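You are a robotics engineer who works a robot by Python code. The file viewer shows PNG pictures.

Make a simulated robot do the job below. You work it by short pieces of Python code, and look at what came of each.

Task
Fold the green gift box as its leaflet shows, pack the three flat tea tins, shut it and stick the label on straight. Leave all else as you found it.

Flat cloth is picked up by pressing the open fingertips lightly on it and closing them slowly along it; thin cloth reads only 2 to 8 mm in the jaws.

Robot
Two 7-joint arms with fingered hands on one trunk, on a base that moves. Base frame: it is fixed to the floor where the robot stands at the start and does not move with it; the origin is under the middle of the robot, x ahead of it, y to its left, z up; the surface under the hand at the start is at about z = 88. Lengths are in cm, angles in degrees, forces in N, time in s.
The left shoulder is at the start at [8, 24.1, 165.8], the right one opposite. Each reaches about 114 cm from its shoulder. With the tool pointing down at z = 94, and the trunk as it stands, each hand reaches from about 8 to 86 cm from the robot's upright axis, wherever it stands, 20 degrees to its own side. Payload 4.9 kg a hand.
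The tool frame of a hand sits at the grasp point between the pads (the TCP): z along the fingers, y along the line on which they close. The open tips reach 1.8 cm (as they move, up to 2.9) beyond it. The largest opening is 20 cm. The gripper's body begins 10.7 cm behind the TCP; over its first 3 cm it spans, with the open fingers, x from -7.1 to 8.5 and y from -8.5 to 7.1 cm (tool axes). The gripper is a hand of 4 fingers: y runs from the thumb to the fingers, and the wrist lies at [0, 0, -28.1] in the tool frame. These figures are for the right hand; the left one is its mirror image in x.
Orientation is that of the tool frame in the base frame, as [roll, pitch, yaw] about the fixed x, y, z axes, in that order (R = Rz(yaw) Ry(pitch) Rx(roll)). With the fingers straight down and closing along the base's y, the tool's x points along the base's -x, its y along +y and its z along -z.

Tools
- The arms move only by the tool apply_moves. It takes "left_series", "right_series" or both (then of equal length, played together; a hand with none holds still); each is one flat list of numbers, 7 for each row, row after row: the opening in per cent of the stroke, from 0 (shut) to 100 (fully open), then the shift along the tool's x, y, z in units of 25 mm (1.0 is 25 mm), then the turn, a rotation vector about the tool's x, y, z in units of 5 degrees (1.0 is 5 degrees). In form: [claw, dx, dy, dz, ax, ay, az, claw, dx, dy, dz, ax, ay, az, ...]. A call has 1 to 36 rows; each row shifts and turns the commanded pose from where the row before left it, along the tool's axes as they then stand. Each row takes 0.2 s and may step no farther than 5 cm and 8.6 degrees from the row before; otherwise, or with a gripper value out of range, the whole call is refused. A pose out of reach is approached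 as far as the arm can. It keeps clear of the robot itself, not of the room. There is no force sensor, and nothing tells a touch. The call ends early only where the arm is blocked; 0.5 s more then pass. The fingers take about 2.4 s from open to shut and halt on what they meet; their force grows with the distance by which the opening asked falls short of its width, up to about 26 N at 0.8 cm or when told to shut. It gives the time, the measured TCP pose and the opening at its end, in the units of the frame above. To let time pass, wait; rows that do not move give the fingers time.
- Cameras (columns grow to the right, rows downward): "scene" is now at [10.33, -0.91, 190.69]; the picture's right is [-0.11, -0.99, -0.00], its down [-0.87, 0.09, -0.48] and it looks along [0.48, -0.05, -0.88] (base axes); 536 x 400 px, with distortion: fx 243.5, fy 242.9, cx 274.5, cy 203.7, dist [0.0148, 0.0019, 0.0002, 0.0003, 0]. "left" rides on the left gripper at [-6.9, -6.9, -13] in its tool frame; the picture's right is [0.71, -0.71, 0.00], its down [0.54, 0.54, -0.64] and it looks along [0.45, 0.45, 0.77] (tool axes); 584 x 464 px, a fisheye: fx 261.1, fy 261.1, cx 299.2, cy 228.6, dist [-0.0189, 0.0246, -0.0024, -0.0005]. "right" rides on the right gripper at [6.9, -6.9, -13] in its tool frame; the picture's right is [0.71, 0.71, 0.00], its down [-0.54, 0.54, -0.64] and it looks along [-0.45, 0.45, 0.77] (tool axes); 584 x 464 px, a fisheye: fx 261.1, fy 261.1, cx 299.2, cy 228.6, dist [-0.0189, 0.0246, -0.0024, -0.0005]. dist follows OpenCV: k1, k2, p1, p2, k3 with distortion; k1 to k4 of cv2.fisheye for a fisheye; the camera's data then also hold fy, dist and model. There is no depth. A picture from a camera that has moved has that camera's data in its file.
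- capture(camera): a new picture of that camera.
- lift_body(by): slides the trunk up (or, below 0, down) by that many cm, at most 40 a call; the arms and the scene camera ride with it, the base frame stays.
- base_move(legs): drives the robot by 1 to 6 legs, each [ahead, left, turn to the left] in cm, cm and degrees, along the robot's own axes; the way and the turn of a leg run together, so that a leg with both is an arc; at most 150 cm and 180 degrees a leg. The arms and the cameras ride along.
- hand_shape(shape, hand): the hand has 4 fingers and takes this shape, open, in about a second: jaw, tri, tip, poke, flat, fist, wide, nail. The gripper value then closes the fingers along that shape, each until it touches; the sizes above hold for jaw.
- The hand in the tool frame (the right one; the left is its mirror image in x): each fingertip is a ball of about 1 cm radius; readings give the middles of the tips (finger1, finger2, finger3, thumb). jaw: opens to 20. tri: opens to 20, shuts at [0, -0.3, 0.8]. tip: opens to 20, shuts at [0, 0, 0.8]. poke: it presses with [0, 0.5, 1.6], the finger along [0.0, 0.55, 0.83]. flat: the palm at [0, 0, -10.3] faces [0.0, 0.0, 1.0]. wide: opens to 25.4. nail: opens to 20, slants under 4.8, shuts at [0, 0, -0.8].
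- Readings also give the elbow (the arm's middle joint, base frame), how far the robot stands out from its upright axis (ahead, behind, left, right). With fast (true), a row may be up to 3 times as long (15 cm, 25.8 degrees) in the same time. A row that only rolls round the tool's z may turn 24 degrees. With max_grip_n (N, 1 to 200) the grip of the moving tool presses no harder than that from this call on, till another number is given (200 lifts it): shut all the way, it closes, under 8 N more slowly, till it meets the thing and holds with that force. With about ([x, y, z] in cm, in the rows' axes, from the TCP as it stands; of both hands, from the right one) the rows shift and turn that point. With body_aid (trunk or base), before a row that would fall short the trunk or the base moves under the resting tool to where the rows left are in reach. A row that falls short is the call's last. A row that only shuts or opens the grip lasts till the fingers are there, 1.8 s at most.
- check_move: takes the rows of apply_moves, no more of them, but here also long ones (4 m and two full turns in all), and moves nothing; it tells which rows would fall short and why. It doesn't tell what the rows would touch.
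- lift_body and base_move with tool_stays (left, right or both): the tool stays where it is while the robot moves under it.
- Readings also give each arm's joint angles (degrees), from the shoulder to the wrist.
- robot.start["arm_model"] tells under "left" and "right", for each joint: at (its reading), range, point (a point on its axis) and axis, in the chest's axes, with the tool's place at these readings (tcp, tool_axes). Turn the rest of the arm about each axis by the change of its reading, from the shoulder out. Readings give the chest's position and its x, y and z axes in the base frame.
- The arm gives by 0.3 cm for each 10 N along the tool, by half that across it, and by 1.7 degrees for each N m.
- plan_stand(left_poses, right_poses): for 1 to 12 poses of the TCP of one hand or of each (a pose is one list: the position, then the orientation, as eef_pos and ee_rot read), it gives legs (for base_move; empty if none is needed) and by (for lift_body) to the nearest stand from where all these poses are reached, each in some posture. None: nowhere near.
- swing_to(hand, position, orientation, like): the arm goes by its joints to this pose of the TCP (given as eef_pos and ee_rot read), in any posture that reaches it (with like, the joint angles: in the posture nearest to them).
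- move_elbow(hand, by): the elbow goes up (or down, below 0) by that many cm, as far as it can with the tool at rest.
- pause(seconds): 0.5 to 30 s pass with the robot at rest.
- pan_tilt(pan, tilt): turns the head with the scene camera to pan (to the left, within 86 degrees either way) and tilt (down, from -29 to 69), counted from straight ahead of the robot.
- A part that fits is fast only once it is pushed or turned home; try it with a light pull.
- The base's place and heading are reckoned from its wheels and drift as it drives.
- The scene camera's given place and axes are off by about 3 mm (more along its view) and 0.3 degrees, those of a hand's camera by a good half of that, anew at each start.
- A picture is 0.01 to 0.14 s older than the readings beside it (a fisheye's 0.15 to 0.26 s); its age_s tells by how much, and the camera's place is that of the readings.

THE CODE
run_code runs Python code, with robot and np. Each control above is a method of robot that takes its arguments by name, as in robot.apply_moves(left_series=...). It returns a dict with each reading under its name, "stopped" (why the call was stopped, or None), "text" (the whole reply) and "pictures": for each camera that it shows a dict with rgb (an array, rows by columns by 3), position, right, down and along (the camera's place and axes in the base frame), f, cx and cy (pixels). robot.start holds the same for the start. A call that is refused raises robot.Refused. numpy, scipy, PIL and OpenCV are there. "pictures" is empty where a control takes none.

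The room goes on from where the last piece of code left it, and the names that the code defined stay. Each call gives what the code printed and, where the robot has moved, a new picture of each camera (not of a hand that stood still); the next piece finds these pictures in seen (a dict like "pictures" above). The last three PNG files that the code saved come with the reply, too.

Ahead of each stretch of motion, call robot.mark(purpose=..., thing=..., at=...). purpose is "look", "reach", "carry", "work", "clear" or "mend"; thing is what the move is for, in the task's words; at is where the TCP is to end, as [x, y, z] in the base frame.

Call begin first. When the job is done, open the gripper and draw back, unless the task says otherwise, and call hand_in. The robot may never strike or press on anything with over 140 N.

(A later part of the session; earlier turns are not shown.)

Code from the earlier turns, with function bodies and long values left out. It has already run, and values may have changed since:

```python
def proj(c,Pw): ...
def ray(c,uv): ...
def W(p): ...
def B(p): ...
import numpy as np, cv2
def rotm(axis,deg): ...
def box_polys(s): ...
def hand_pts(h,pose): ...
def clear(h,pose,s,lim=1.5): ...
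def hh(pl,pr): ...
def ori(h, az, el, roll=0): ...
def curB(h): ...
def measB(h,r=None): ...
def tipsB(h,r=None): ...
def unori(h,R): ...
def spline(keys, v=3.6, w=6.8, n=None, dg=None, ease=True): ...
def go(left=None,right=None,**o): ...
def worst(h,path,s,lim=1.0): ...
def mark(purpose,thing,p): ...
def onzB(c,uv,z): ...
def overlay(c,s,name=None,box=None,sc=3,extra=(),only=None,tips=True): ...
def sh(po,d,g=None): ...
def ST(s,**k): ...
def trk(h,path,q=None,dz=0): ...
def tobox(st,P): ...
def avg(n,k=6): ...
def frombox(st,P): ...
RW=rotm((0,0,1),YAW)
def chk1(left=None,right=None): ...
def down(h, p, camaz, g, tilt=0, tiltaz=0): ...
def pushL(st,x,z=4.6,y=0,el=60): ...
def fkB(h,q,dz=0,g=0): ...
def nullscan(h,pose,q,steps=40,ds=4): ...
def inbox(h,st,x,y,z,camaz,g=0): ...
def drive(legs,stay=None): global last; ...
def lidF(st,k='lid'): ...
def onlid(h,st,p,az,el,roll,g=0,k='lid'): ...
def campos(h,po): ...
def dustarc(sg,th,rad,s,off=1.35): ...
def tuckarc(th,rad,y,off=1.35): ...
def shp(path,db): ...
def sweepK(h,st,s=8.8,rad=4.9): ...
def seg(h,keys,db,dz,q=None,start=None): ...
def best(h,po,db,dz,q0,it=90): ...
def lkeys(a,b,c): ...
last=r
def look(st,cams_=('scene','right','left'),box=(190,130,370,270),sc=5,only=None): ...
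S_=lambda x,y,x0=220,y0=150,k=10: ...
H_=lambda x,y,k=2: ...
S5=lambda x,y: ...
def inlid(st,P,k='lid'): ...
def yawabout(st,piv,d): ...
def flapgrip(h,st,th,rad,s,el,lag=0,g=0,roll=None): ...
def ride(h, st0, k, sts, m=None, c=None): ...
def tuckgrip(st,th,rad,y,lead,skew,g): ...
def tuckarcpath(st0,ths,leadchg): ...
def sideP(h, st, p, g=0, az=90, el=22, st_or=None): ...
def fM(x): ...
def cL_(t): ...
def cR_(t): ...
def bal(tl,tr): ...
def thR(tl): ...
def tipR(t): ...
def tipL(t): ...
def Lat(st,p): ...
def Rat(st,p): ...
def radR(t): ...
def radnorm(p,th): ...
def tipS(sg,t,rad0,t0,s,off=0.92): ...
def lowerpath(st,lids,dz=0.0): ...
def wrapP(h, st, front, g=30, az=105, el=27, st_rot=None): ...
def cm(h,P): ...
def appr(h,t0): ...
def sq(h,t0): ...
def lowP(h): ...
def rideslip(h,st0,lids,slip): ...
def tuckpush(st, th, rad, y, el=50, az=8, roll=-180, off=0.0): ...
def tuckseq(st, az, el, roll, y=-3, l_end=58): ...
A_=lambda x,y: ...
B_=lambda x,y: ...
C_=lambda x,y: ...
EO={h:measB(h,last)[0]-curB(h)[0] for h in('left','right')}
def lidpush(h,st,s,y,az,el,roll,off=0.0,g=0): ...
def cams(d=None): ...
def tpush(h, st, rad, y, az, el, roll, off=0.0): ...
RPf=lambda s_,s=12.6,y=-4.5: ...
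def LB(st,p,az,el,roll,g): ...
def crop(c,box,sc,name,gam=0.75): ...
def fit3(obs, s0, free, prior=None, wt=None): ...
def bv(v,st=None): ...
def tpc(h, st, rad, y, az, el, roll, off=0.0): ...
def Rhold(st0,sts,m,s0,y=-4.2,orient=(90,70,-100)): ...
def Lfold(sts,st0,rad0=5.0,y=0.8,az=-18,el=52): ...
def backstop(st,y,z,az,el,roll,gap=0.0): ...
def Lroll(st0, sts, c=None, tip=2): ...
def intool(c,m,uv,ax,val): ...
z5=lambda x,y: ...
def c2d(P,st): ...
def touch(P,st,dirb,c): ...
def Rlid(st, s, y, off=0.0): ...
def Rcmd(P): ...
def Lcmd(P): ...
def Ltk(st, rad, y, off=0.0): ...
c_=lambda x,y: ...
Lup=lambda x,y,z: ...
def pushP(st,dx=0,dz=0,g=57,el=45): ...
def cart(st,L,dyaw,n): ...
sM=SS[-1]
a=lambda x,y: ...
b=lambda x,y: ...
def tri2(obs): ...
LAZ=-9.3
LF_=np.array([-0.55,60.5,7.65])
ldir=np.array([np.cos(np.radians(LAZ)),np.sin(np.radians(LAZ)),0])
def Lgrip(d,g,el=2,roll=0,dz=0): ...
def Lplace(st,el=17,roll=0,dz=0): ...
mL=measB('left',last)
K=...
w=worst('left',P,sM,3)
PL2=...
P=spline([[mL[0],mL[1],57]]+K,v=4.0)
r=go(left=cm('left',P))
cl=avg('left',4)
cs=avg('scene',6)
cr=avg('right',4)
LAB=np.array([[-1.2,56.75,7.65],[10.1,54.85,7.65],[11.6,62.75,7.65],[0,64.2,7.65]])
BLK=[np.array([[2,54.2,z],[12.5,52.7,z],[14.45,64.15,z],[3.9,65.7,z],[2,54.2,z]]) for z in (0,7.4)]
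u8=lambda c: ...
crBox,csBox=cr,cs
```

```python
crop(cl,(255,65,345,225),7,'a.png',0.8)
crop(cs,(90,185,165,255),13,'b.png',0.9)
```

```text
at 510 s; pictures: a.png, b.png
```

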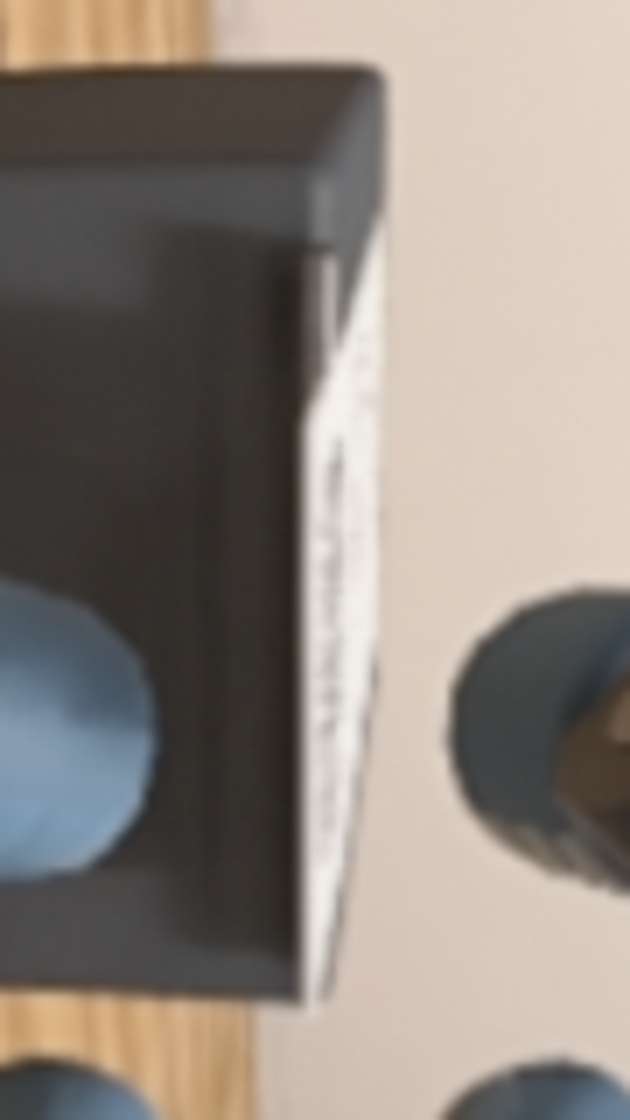

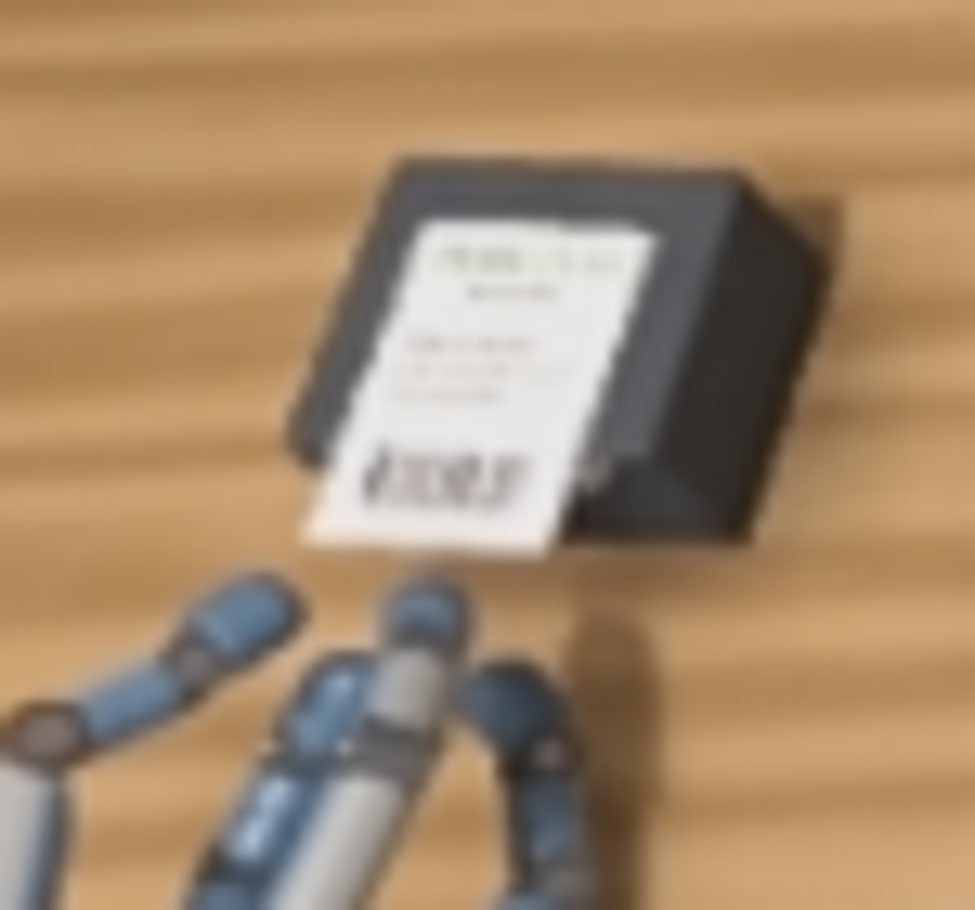

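```python
a=lambda x,y:S_(x,y,90,185,13); c_=lambda x,y:S_(x,y,255,65,7)
for k,u,v in [('FL',(303,542),(305,420)),('FR',(545,557),(308,1015)),('BL',(423,222),(383,215)),('BR',(660,235),(378,670)),('tFL',(287,447),(315,165)),('tFR',(645,455),(300,1000))]:
    p,e=tri2([(cs,a(*u)),(cl,c_(*v))]); print(k,p.round(2),round(e,2))
tb=tipsB('left',last)
for t in tb: print(t.round(2),((proj(cl,W(t))-[255,65]+.5)*7).round(0),((proj(cs,W(t))-[90,185]+.5)*13).round(0))
print((proj(cl,W(tb))*2).round(0))
```

```text
FL [ 0.35 64.63  7.37] 0.05
FR [-1.01 57.22  7.29] 0.09
BL [11.76 62.72  7.49] 0.1
BR [10.15 54.83  7.56] 0.15
tFL [ 4.09 66.06  7.08] 0.06
tFR [ 2.18 54.54  6.98] 0.17
[-4.26 63.43  5.53] [ 50. 780.] [351. 695.]
[-5.09 59.04  5.57] [  91. 1176.] [492. 702.]
[-4.78 58.85 10.14] [ 546. 1192.] [420. 638.]
[-3.94 63.31 10.08] [578. 790.] [272. 631.]
[[523. 352.]
 [535. 465.]
 [665. 470.]
 [674. 355.]]
at 510 s; pictures: none, as the robot has not moved
```

```python
LAZ=-10.3; LF_=np.array([-0.4,60.7,7.45]); ldir=np.array([np.cos(np.radians(LAZ)),np.sin(np.radians(LAZ)),0])
mL=measB('left',last); EO['left']=mL[0]-curB('left')[0]; EOr=mL[1]@curB('left')[1].T
def LC(P): return [[p[0]-EO['left'],EOr.T@p[1],p[2]] for p in P]
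G=Lgrip(1.35,18,5,-90)
P=spline([[mL[0],mL[1],22],Lgrip(-1.5,20,5,-90),G],v=1.5)
print([p[0].round(2) for p in P])
mark('reach','label',G[0])
r=go(left=LC(P))
print(tipsB('left',r).round(2))
r=go(left=LC([[G[0],G[1],0]]),max_grip_n=12)
print(tipsB('left',r).round(2))
cl=avg('left',3); cs=avg('scene',4)
crop(cl,(200,60,400,300),4,'a.png',0.8)
crop(cs,(90,185,165,255),13,'b.png',0.9)
```

```text
[array([-4.4 , 61.25,  7.72]), array([-3.22, 61.16,  7.54]), array([-1.94, 61.02,  7.52]), array([-0.76, 60.81,  7.52]), array([ 0.14, 60.6 ,  7.52])]
t 511.8 stopped None chest z 163.6
left [ 0.24 60.62  7.47] [ -9.9   5.  -89.8] gap 3.55 err [ 0.27  0.32 -0.3 ] 0.6 elbow [-56.  49.  36.] q [-61.4, -28.9, 71.0, 61.9, -23.9, 43.8, -90.4]
right [  0.39 -14.84  18.93] [ 95.6  63.2 -94.4] gap 0.0 err [0.34 0.51 0.05] 0.3 elbow [-26. -54.  62.] q [58.0, 74.6, -117.8, 100.6, 92.8, -49.9, -18.2]
[[ 1.18 62.35  5.44]
 [ 0.54 58.6   5.5 ]
 [ 0.82 58.48  9.36]
 [ 1.59 62.41  9.38]]
t 513.6 stopped None chest z 163.6
left [ 0.24 60.63  7.47] [ -9.9   5.  -89.8] gap 0.25 err [ 0.27  0.33 -0.3 ] 0.6 elbow [-56.  49.  36.] q [-61.5, -28.9, 71.0, 61.9, -23.9, 43.8, -90.4]
right [  0.38 -14.85  18.92] [ 95.6  63.2 -94.4] gap 0.0 err [0.33 0.5  0.04] 0.3 elbow [-26. -54.  62.] q [58.0, 74.6, -117.8, 100.6, 92.8, -50.0, -18.2]
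[[ 1.17 61.42  6.57]
 [ 0.87 59.6   6.53]
 [ 0.94 59.65  8.21]
 [ 1.33 61.28  8.17]]
at 514 s; pictures: scene, left, a.png, b.png
```

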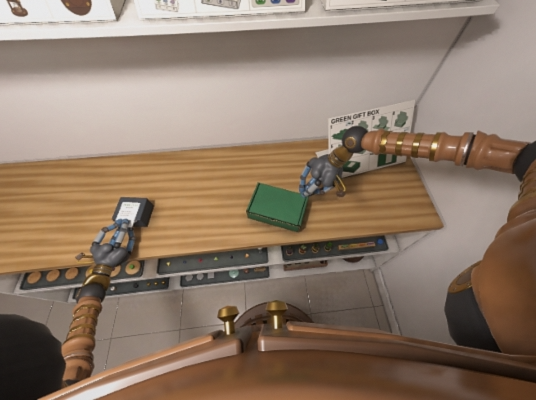

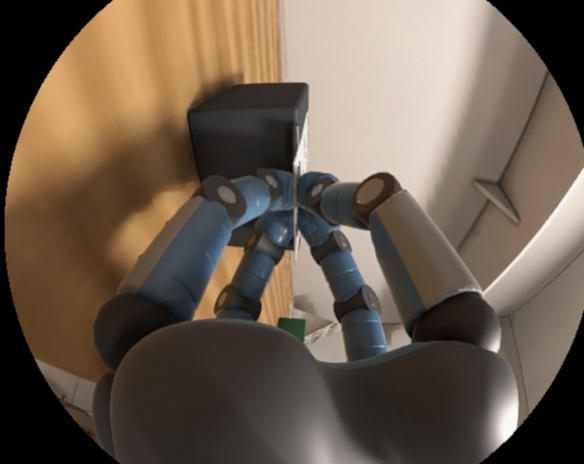

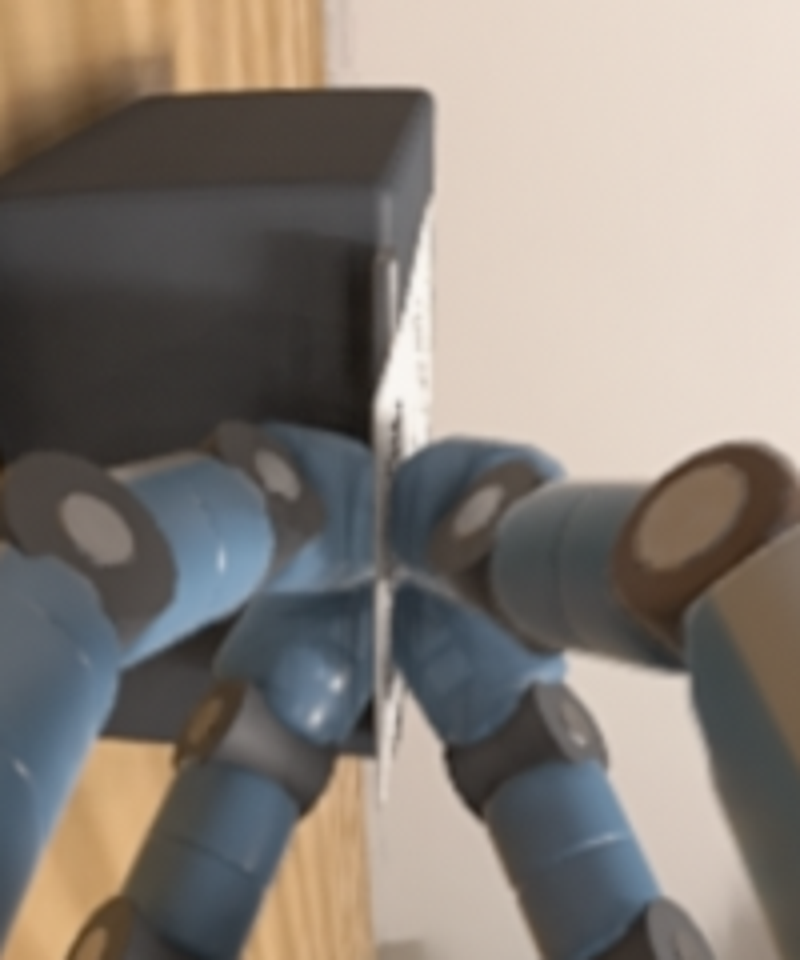

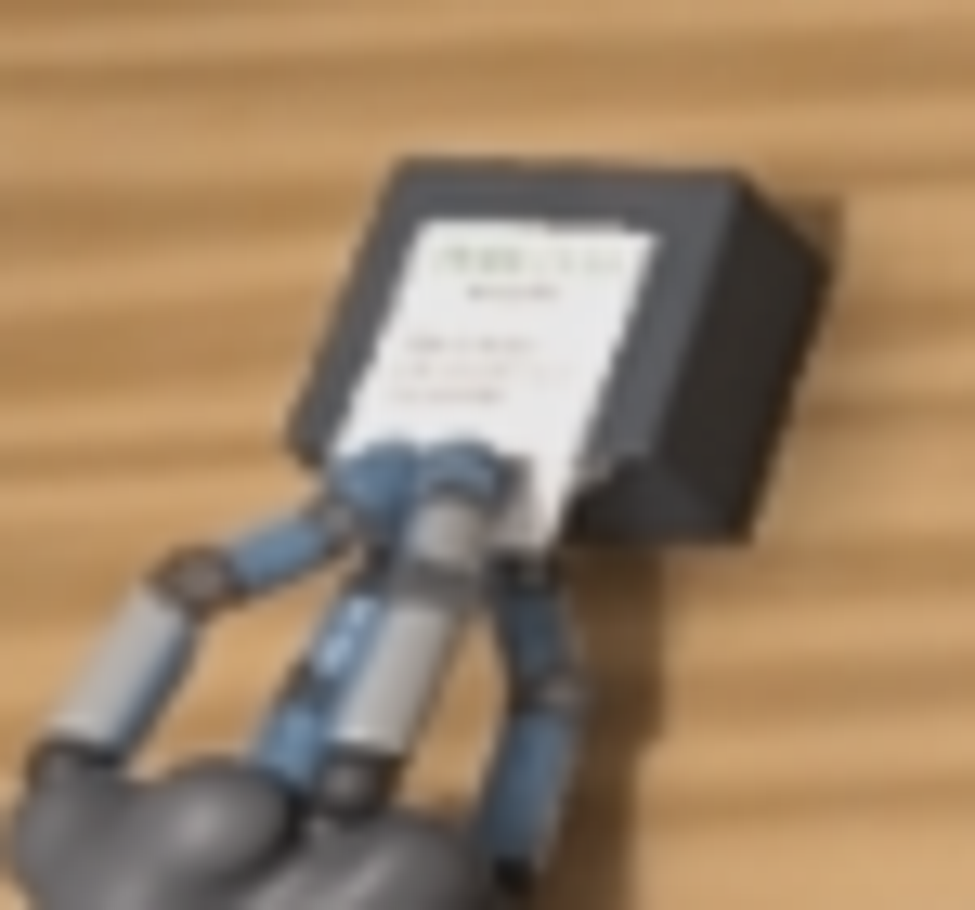

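```python
mL=measB('left',last); mG=mL
K=[[mL[0]-ldir*0.3+[0,0,0.7],mL[1],0],[mL[0]-ldir*1.2+[0,0,2.2],mL[1],0],[mL[0]-ldir*2.6+[0,0,4.2],mL[1],0]]
P=spline([[mL[0],mL[1],0]]+K,v=0.9)
EO['left']=mL[0]-curB('left')[0]; EOr=mL[1]@curB('left')[1].T
mark('carry','label',P[-1][0])
r=go(left=LC(P))
print(tipsB('left',r).round(2))
cl=avg('left',3); cs=avg('scene',4); cr=avg('right',3)
crop(cl,(160,60,400,300),4,'a.png',0.8)
crop(cs,(90,185,165,255),13,'b.png',0.9)
crop(cr,(450,100,550,210),9,'c.png',0.9)
```

```text
t 516.0 stopped None chest z 163.59
left [-2.31 60.99 11.61] [ -9.8   5.  -89.8] gap 0.2 err [ 0.27  0.23 -0.36] 0.5 elbow [-61.  51.  37.] q [-53.0, -34.2, 62.4, 72.9, -22.6, 39.2, -87.6]
right [  0.36 -14.86  18.94] [ 95.6  63.2 -94.4] gap 0.0 err [0.31 0.49 0.06] 0.3 elbow [-26. -53.  62.] q [58.0, 74.6, -117.8, 100.5, 92.8, -50.0, -18.2]
[[-1.45 61.55 10.64]
 [-1.71 60.12 10.63]
 [-1.8  60.07 12.17]
 [-1.5  61.46 12.22]]
at 517 s; pictures: scene, left, a.png, b.png, c.png
```

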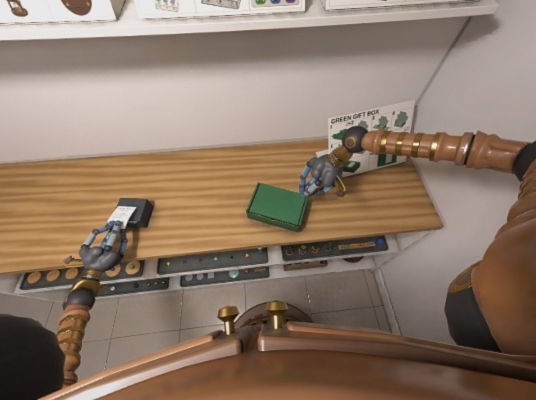

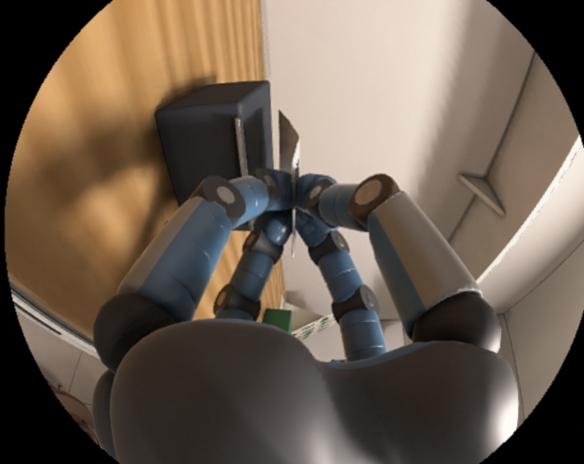

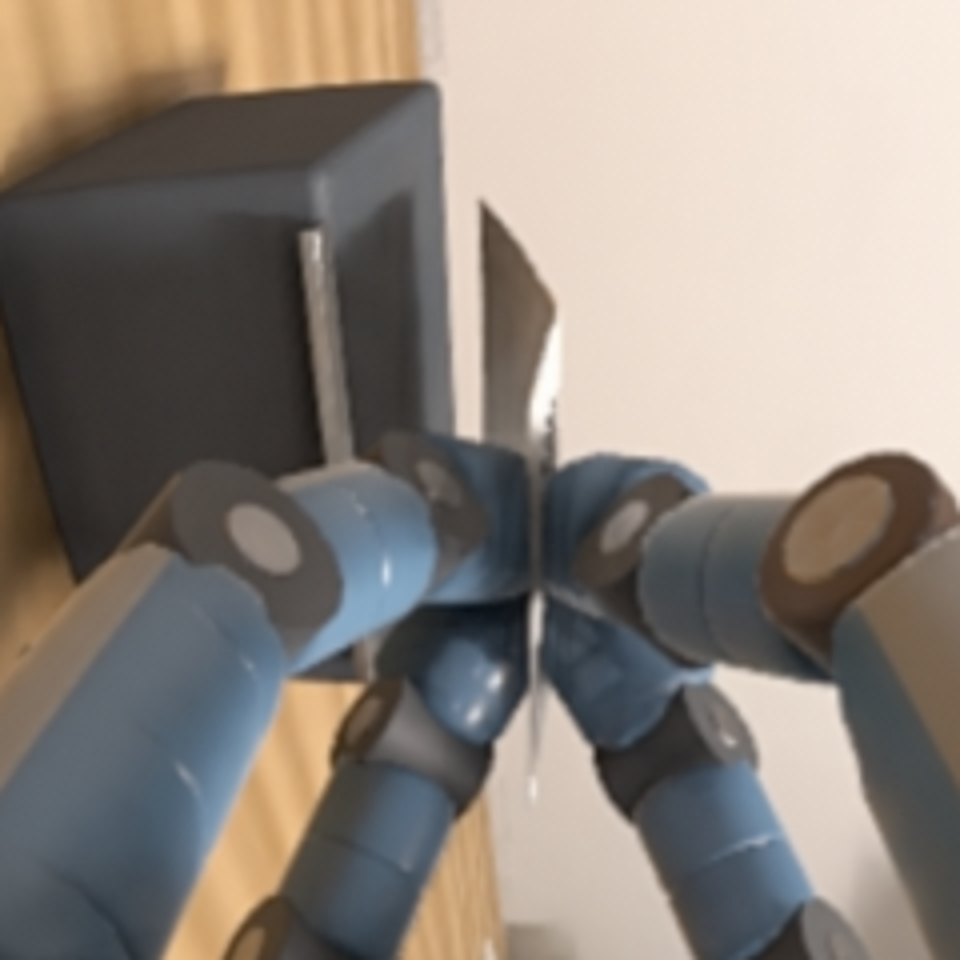

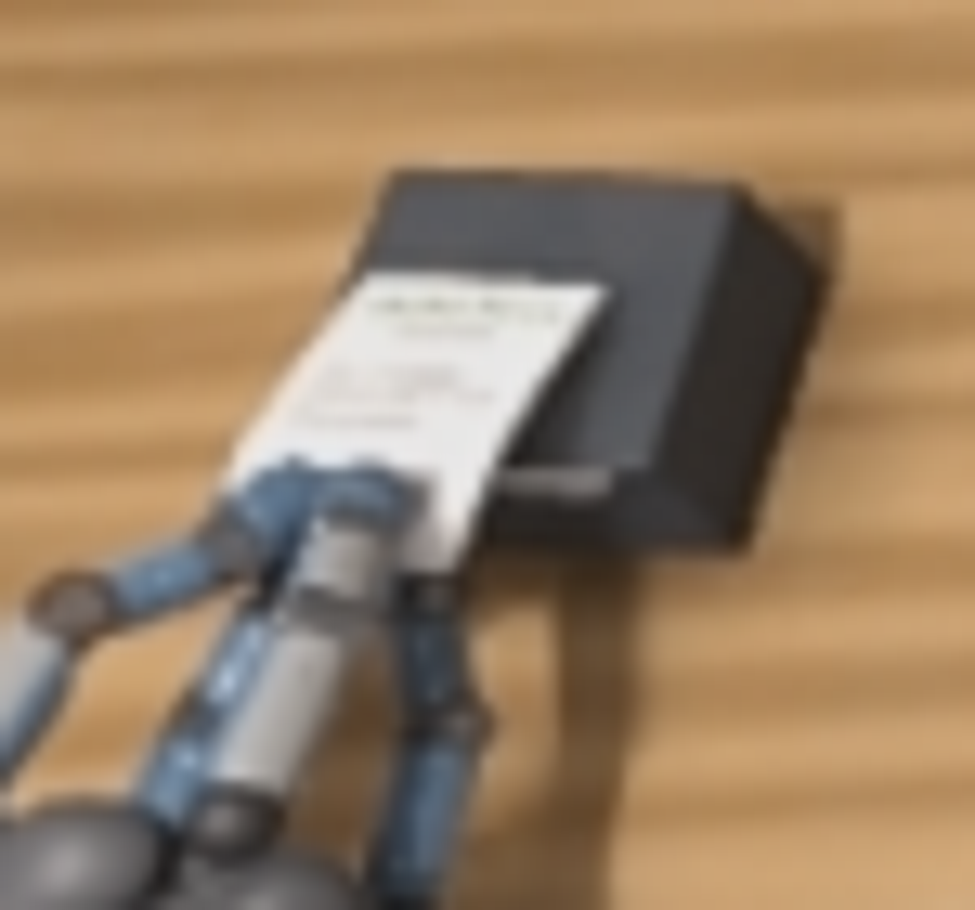

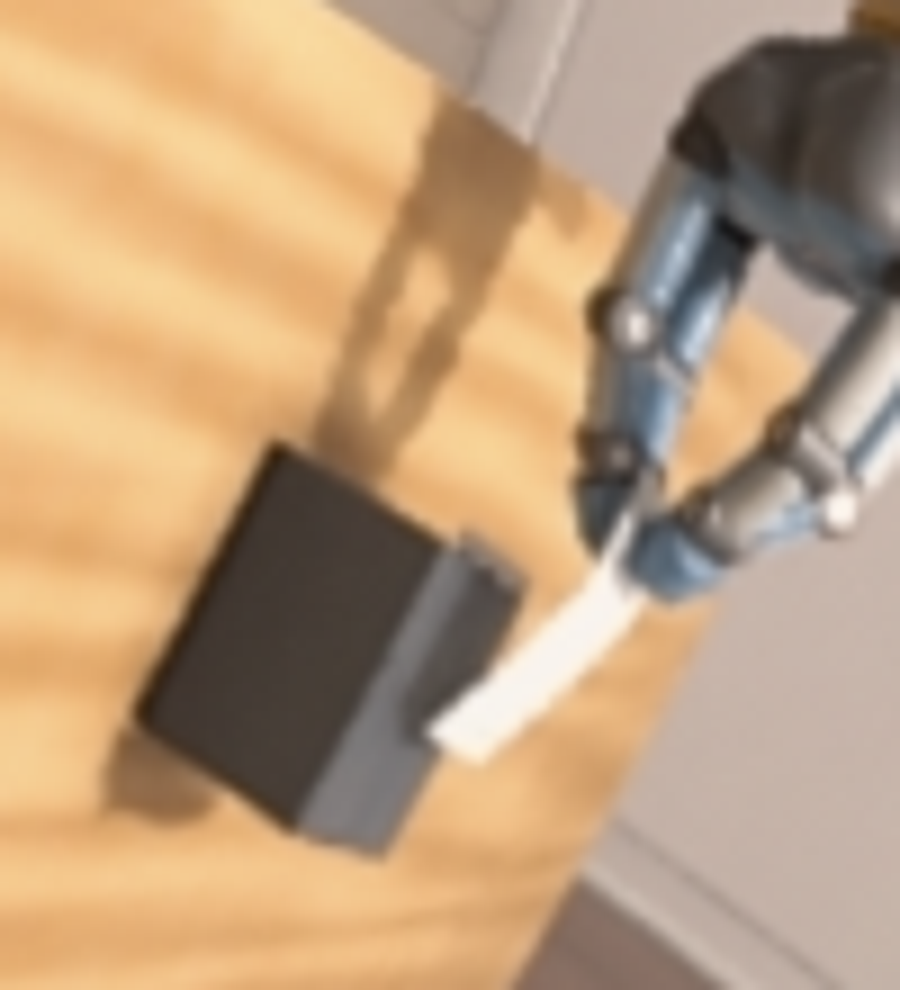

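```python
mL=measB('left',last)
a=lambda x,y:S_(x,y,90,185,13); c_=lambda x,y:S_(x,y,160,60,4); b=lambda x,y:S_(x,y,450,100,9)
Hf=rotm((0,0,1),-9.8)
tc=tipsB('left',last).mean(0); print(tc.round(2))
for k,obs in [('BL',[(cs,a(368,272)),(cl,c_(482,200)),(cr,b(478,768))]),('BL2',[(cs,a(368,272)),(cl,c_(482,200))]),('BR',[(cs,a(610,287)),(cr,b(425,735))]),('FR',[(cs,a(458,572)),(cl,c_(533,800))])]:
    p,e=tri2(obs); print(k,p.round(2),round(e,2),((p-tc)@Hf).round(2))
for uv in [(482,200),(520,255),(555,310),(545,360),(530,415)]:
    o=(B(cl['position'])-tc)@Hf; d=(B(cl['position']+ray(cl,c_(*uv))[0])-B(cl['position']))@Hf; t=(3.85-o[1])/d[1]; print(uv,(o+t*d).round(2))
for k,u,z in [('tBL',(390,172),7.1),('tBR',(738,185),7.1),('tFR',(650,470),7.1),('bFR',(750,550),0)]: print(k,np.ravel(onzB(cs,a(*u),z)))
for k,u,z in [('tBL',(395,157),7.1),('tBR',(742,172),7.1),('tFR',(645,455),7.1),('bFR',(750,545),0)]: print(k,np.ravel(onzB(csBox,a(*u),z)))
crop(csBox,(235,170,325,245),12,'a.png',0.8)
crop(crBox,(180,20,440,240),4,'b.png',0.7)
```

```text
[-1.62 60.8  11.42]
BL [ 8.54 63.13  9.16] 0.43 [ 9.61  4.03 -2.25]
BL2 [ 8.94 63.08  9.17] 0.12 [10.02  4.05 -2.24]
BR [ 7.09 55.41  8.99] 0.42 [ 9.5  -3.83 -2.42]
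FR [-3.31 57.34 11.36] 0.01 [-1.08 -3.7  -0.05]
(482, 200) [10.47  3.85 -2.41]
(520, 255) [ 5.92  3.85 -0.96]
(555, 310) [ 2.76  3.85 -0.  ]
(545, 360) [0.56 3.85 0.05]
(530, 415) [-1.34  3.85  0.04]
tBL [14.22 64.48  7.1 ]
tBR [12.22 52.87  7.1 ]
tFR [ 1.7  54.38  7.1 ]
bFR [ 1.96 54.41  0.  ]
tBL [14.81 64.42  7.1 ]
tBR [12.73 52.81  7.1 ]
tFR [ 2.27 54.62  7.1 ]
bFR [ 2.15 54.44  0.  ]
at 517 s; pictures: a.png, b.png
```

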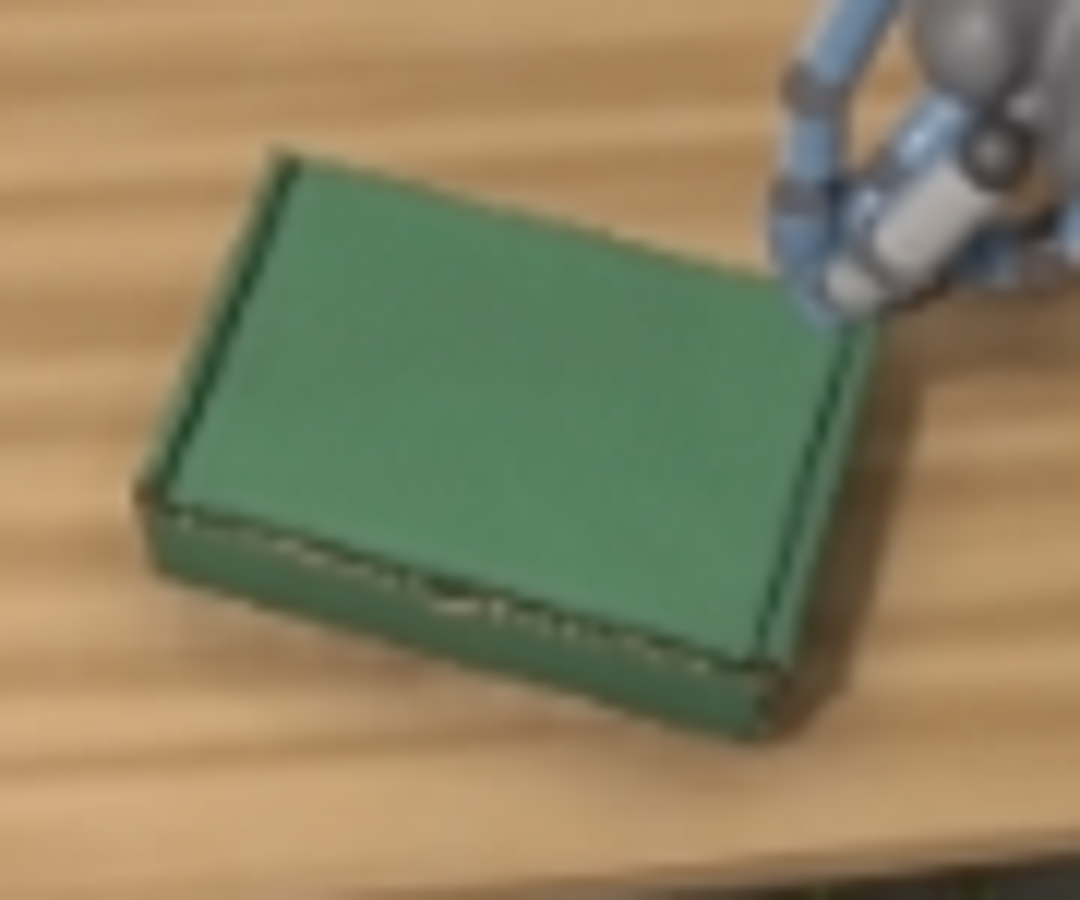

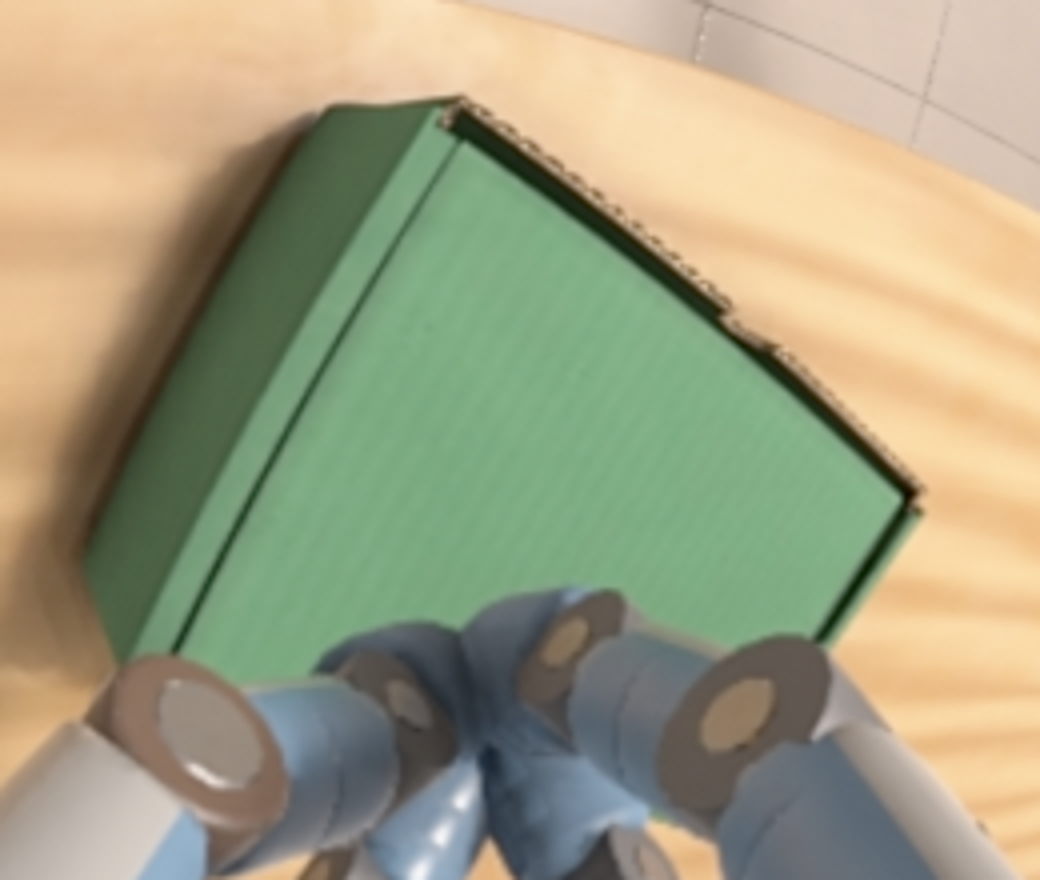

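```python
a=lambda x,y:S_(x,y,235,170,12); b=lambda x,y:S_(x,y,180,20,4)
cS,cR=csBox,crBox
obs=[(cS,a(170,500),'lid',2),(cS,a(755,652),'lid',1),(cS,a(305,162),'lid',3),(cS,a(275,150),'sideL',2),(cS,a(158,570),'front',3),(cS,a(760,740),'front',0),(cS,a(138,492),'front',2),(cS,a(778,672),'front',1),(cS,a(600,234),'lid',0,3),(cS,a(830,350),'lid',0,1),(cS,a(240,325),'lid',2,3),
(cR,b(465,142),'lid',1),(cR,b(903,492),'lid',2),(cR,b(183,645),'lid',0,1),(cR,b(818,632),'lid',2,3),(cR,b(460,100),'front',1),(cR,b(920,492),'front',2),(cR,b(328,107),'sideR',0),(cR,b(85,565),'sideR',1)]
sN=fit3(obs,sM,['x','y','yaw','lid','front','back'],{'front':2,'back':1,'lid':2})
sNs=fit3(obs[:11],sN,['x','y','yaw'])
sNr=fit3(obs[11:],sN,['x','y','yaw'])
print(tobox(sN,box_polys(sN)['lid']).round(2))
for k,u,v in [('FL',(170,500),(903,492)),('FR',(755,652),(465,142))]:
    p,e=tri2([(cS,a(*u)),(cR,b(*v))]); print(k,tobox(sN,[p])[0].round(2),round(e,2))
```

```text
{'x': 2.4, 'y': -4.1, 'yaw': -24.3, 'lid': 90.4, 'front': 84.9, 'back': 90.8} eps -1.2
[[-0.2, 0.8], [-0.3, 1.5], [-0.4, 0.7], [0.0, 0.6], [0.3, 1.5], [-0.2, 1.2], [-0.1, 2.0], [-0.6, 1.6], [1.1], [0.9], [0.0], [-1.0, 0.5], [0.1, 2.6], [-0.2], [0.3], [-0.4, -0.1], [3.0, 2.1], [0.1, -0.1], [-0.2, -0.2]]
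{'x': 3.0, 'y': -4.3, 'yaw': -24.0} eps -1.2
[[0.1, -0.4], [-0.1, 0.1], [-0.4, -0.3], [0.0, -0.4], [0.5, 0.4], [-0.1, -0.2], [0.2, 0.8], [-0.4, 0.1], [-0.0], [0.6], [0.3]]
{'x': 2.3, 'y': -4.1, 'yaw': -24.0} eps -1.2
[[-1.1, -0.0], [0.6, 1.7], [-0.6], [0.3], [-0.5, -0.6], [3.5, 1.1], [-0.0, -0.5], [0.2, -0.3]]
[[  7.5  -10.8    7.35]
 [ -7.49 -10.8    7.04]
 [ -7.49  10.8    7.04]
 [  7.5   10.8    7.35]]
FL [-7.52 10.61  7.19] 0.35
FR [ -7.31 -10.94   7.91] 0.21
at 517 s; pictures: none, as the robot has not moved
```

```python
sN=ST(sN,x=2.45,y=-4.15,yaw=-24.1)
mR=measB('right',last)
def movecam(c,m0,m1):
    D=RW@m1[1]@m0[1].T@RW.T; return dict(c,position=W(m1[0])+D@(c['position']-W(m0[0])),right=D@c['right'],down=D@c['down'],along=D@c['along'])
LID_Z=lambda x:7.35+0.15-0.02*(7.5-x)
TGT=frombox(sN,[[x,-1.9+y,LID_Z(x)] for x,y in [(-5.73,-3.85),(5.73,-3.85),(5.73,3.85),(-5.73,3.85)]]); print(TGT.round(2))
for p,o in [((8,-9,14),(100,61,-90)),((9,-8,13),(100,61,-90)),((10,-9,13.5),(100,61,-90)),((9,-9,13),(105,61,-90))]:
    m1=[np.array(p,float),ori('right',*o),0]; c1=movecam(crBox,mR,m1)
    print(p,proj(c1,W(TGT)).round(0).tolist(),proj(c1,W(box_polys(sN)['lid'])).round(0).tolist(),chk1(right=[m1]))
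# label in the hand (tool frame, from the middle of the tips)
tcl=(tipsB('left',last).mean(0)-mL[0])@mL[1]; print(tcl)
FAR=mL[1].T@(Hf@np.array([9.85,0.05,-2.33]))+tcl; HNG=mL[1].T@(Hf@np.array([2.76,0.05,0.0]))+tcl
def Lhover(dz,el=13,st=None,dx=0,dy=0,daz=0.7):
    st=st or sN; R=ori('left',st['yaw']+daz,el,-90); return [frombox(st,[[5.73+dx,-1.9+dy,LID_Z(5.73)+dz]])[0]-R@FAR,R,0]
H=Lhover(1.6); print(H[0].round(2),tobox(sN,[H[0]+H[1]@tcl]),clear('left',Lhover(0),sN,3))
K=[[mL[0]+[-1.5,-3,3.2],ori('left',-10,6,-90),0],[np.array([-5.5,42,16.5]),ori('left',-13,8,-90),0],[np.array([-5,15,16.5]),ori('left',-19,11,-90),0],sh(H,(-0.3,2.5,1.6)),H]
P=spline([[mL[0],mL[1],0]]+K,v=3.4); print(len(P),chk1(left=LC(P)))
for p in P: print(p[0].round(1),(p[0]+p[1]@FAR).round(1),{k:v[0] for k,v in clear('left',p,sN,3).items()})
```

```text
[[ -5.13  -7.06   7.24]
 [  5.33 -11.74   7.46]
 [  8.48  -4.71   7.46]
 [ -1.98  -0.03   7.24]]
(8, -9, 14) [[304.0, 11.0], [228.0, 144.0], [304.0, 174.0], [367.0, 66.0]] [[154.0, 145.0], [260.0, -45.0], [416.0, 101.0], [351.0, 211.0]] every row is in reach
(9, -8, 13) [[301.0, -6.0], [218.0, 135.0], [302.0, 169.0], [369.0, 55.0]] [[138.0, 136.0], [254.0, -66.0], [420.0, 94.0], [352.0, 210.0]] every row is in reach
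(10, -9, 13.5) [[312.0, -14.0], [231.0, 119.0], [311.0, 155.0], [375.0, 46.0]] [[153.0, 117.0], [268.0, -71.0], [424.0, 86.0], [358.0, 198.0]] every row is in reach
(9, -9, 13) [[328.0, 5.0], [237.0, 131.0], [311.0, 172.0], [382.0, 68.0]] [[159.0, 123.0], [291.0, -57.0], [425.0, 110.0], [353.0, 217.0]] every row is in reach
[-0.0438765   0.14076506  0.73553013]
[-2.37 -4.18 13.03] [[-3.7017212  -2.06038201 12.7348606 ]] {'front': (0.8, 21), 'lid': (1.46, 21), 'tuck': (1.46, 21)}
22 every row is in reach
[-3.1 59.7 13.4] [ 7.3 57.9 10.8] {}
[-3.8 58.1 14.8] [ 6.6 56.2 12.1] {}
[-4.2 55.9 15.3] [ 6.1 54.  12.5] {}
[-4.7 53.2 15.8] [ 5.6 51.2 12.9] {}
[-5.1 50.1 16.1] [ 5.2 48.  13.2] {}
[-5.3 46.6 16.4] [ 4.9 44.4 13.4] {}
[-5.5 43.1 16.5] [ 4.7 40.8 13.5] {}
[-5.5 39.7 16.5] [ 4.6 37.2 13.4] {}
[-5.5 36.1 16.5] [ 4.6 33.6 13.3] {}
[-5.4 32.6 16.5] [ 4.6 29.9 13.2] {}
[-5.4 28.9 16.5] [ 4.6 26.1 13.2] {}
[-5.3 25.3 16.5] [ 4.6 22.3 13.1] {}
[-5.2 21.7 16.5] [ 4.6 18.6 13. ] {}
[-5.1 18.2 16.5] [ 4.6 14.9 13. ] {}
[-5.  14.8 16.5] [ 4.7 11.4 12.9] {}
[-4.7 11.4 16.4] [ 4.9  7.9 12.7] {}
[-4.3  8.1 16.2] [ 5.2  4.4 12.4] {}
[-3.8  5.1 15.9] [ 5.6  1.2 12. ] {}
[-3.3  2.2 15.4] [ 6.1 -1.7 11.5] {}
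[-2.9 -0.3 15. ] [ 6.4 -4.3 11. ] {}
[-2.6 -2.4 14.3] [ 6.7 -6.5 10.4] {}
[-2.4 -4.2 13. ] [ 6.9 -8.2  9.1] {'front': 2.32, 'lid': 2.95, 'tuck': 2.95}
at 519 s; pictures: scene
```

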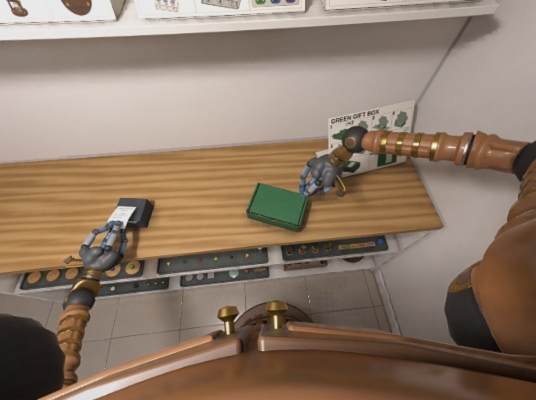

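```python
EO['right']=mR[0]-curB('right')[0]; EOrR=mR[1]@curB('right')[1].T
def RC(P): return [[p[0]-EO['right'],EOrR.T@p[1],p[2]] for p in P]
RWp=[np.array([10,-9.5,15.]),ori('right',101,61,-90),0]
PR=spline([[mR[0],mR[1],0],RWp],n=12); PR=[[mR[0],mR[1],0]]*(len(P)-14)+PR+[PR[-1]]*2
print(min(hh(p,q_) for p,q_ in zip(P,PR)),chk1(left=LC(P),right=RC(PR)))
mark('carry','label',P[-1][0])
r=go(left=LC(P),right=RC(PR))
cl=avg('left',3); cs=avg('scene',6); cr=avg('right',4)
mL=measB('left',last); print(tobox(sN,[mL[0]+mL[1]@FAR]))
ex=[np.r_[TGT,TGT[:1]]]
overlay(u8(cs),sN,'a.png',box=(235,170,325,245),sc=12,only=('lid',),extra=ex)
overlay(u8(cr),sN,'b.png',box=(130,0,470,240),sc=3,only=('lid',),extra=ex)
overlay(u8(cl),sN,'c.png',box=(160,20,400,300),sc=4,only=('lid',),extra=ex)
```

```text
9.2 every row is in reach
t 527.9 stopped None chest z 163.46
left [-2.34 -4.4  13.13] [-23.3  13.4 -90. ] gap 0.15 err [ 0.3   0.11 -0.19] 0.3 elbow [-60.  30.  32.] q [-10.5, -17.8, -22.8, 94.9, -87.7, -11.1, -51.7]
right [ 9.97 -9.78 15.14] [100.4  61.2 -90.4] gap 0.0 err [0.28 0.21 0.2 ] 0.4 elbow [-19. -44.  57.] q [42.7, 67.9, -110.2, 76.9, 101.6, -55.0, -30.0]
[[ 5.82674117 -2.07632785  9.1004986 ]]
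at 529 s; pictures: scene, right, left, a.png, b.png, c.png
```

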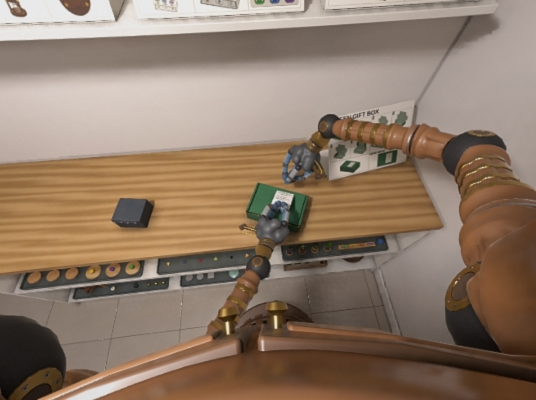

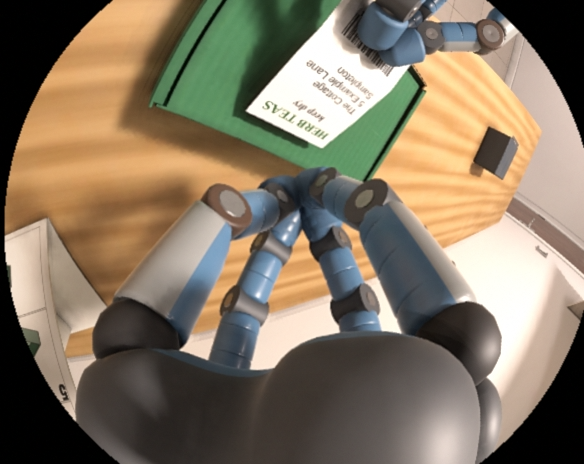

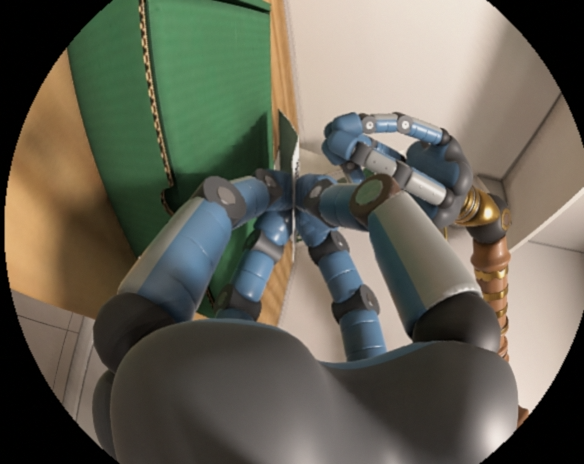

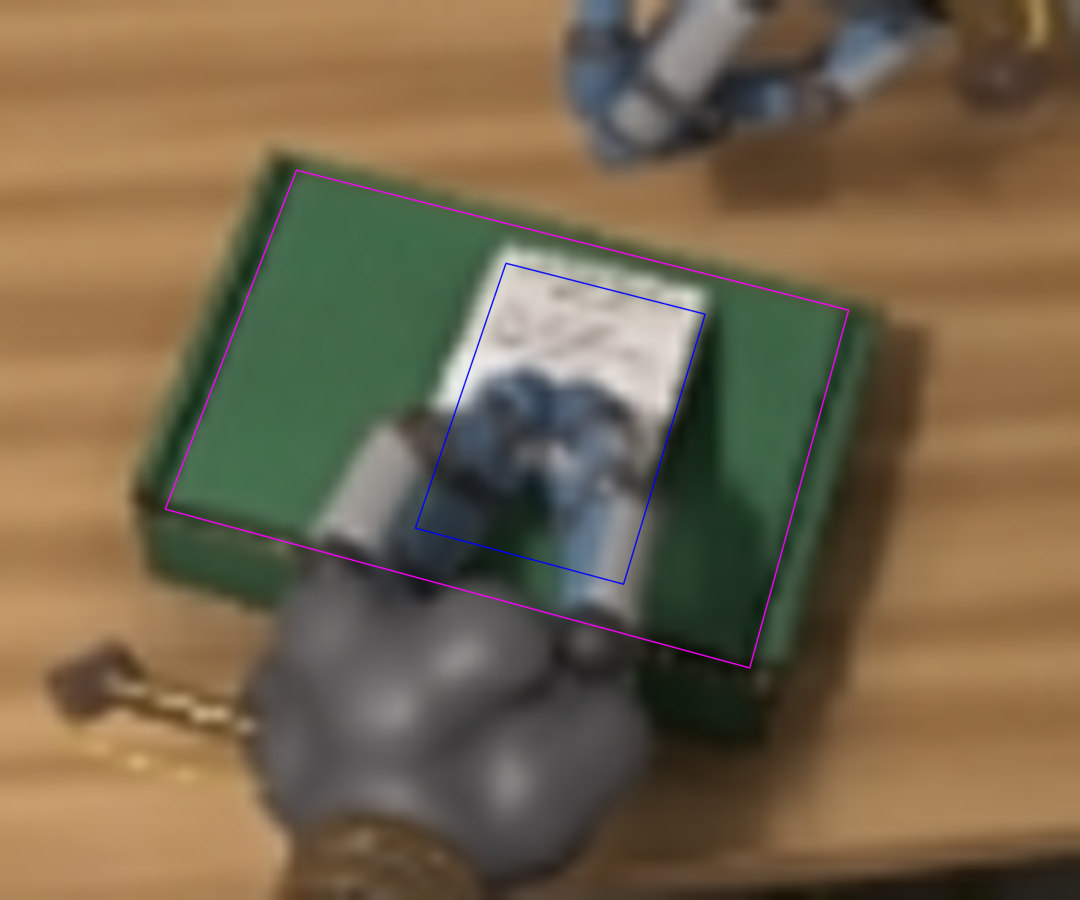

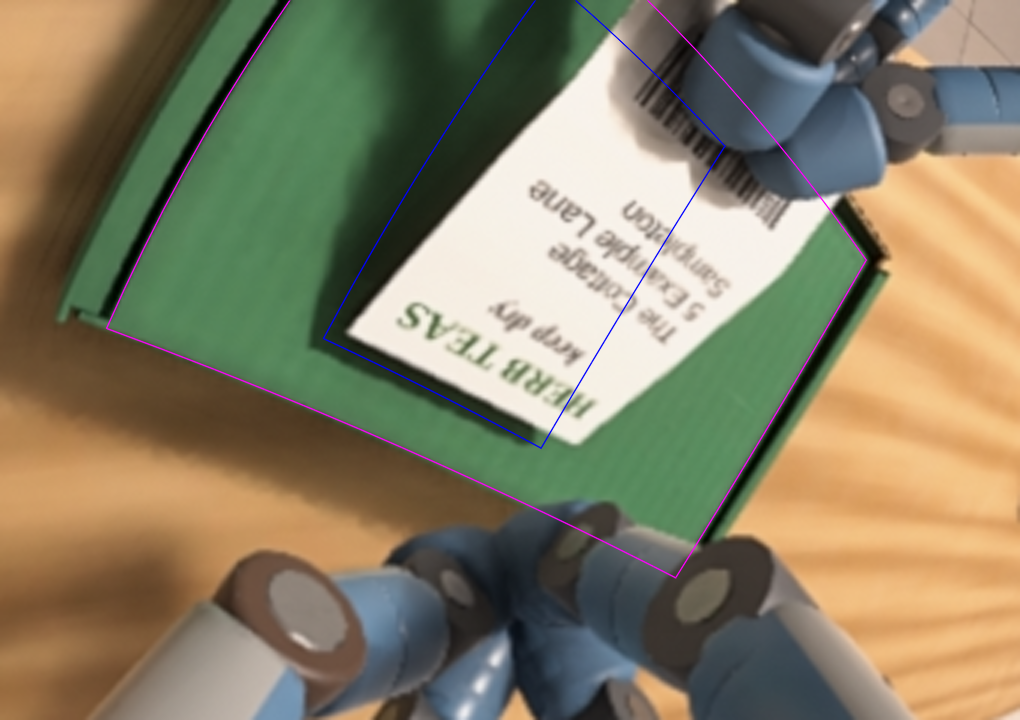

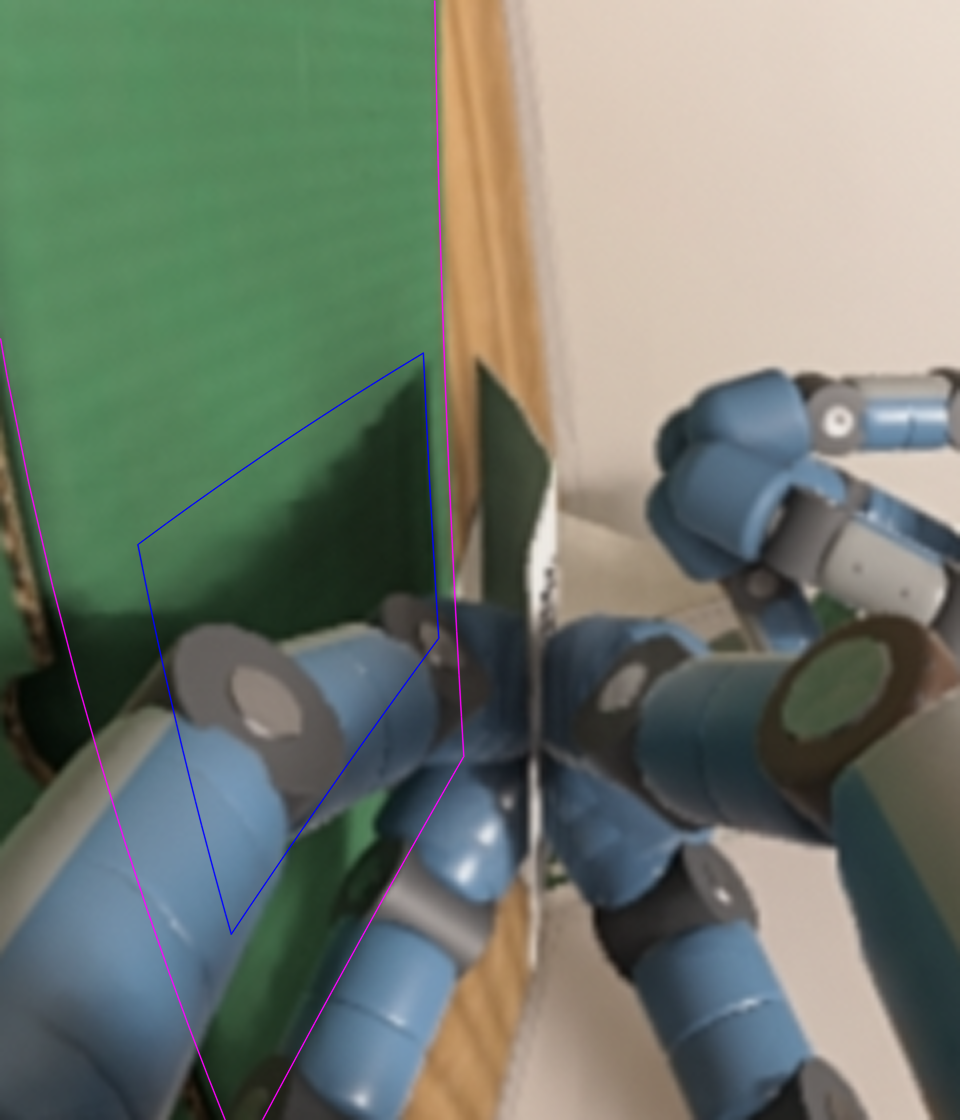

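```python
crop(cr,(140,0,440,200),4,'a.png',0.8)
crop(cs,(240,172,320,240),14,'b.png',0.8)
crop(cl,(255,95,325,195),10,'c.png',0.8)
```

```text
at 529 s; pictures: a.png, b.png, c.png
```

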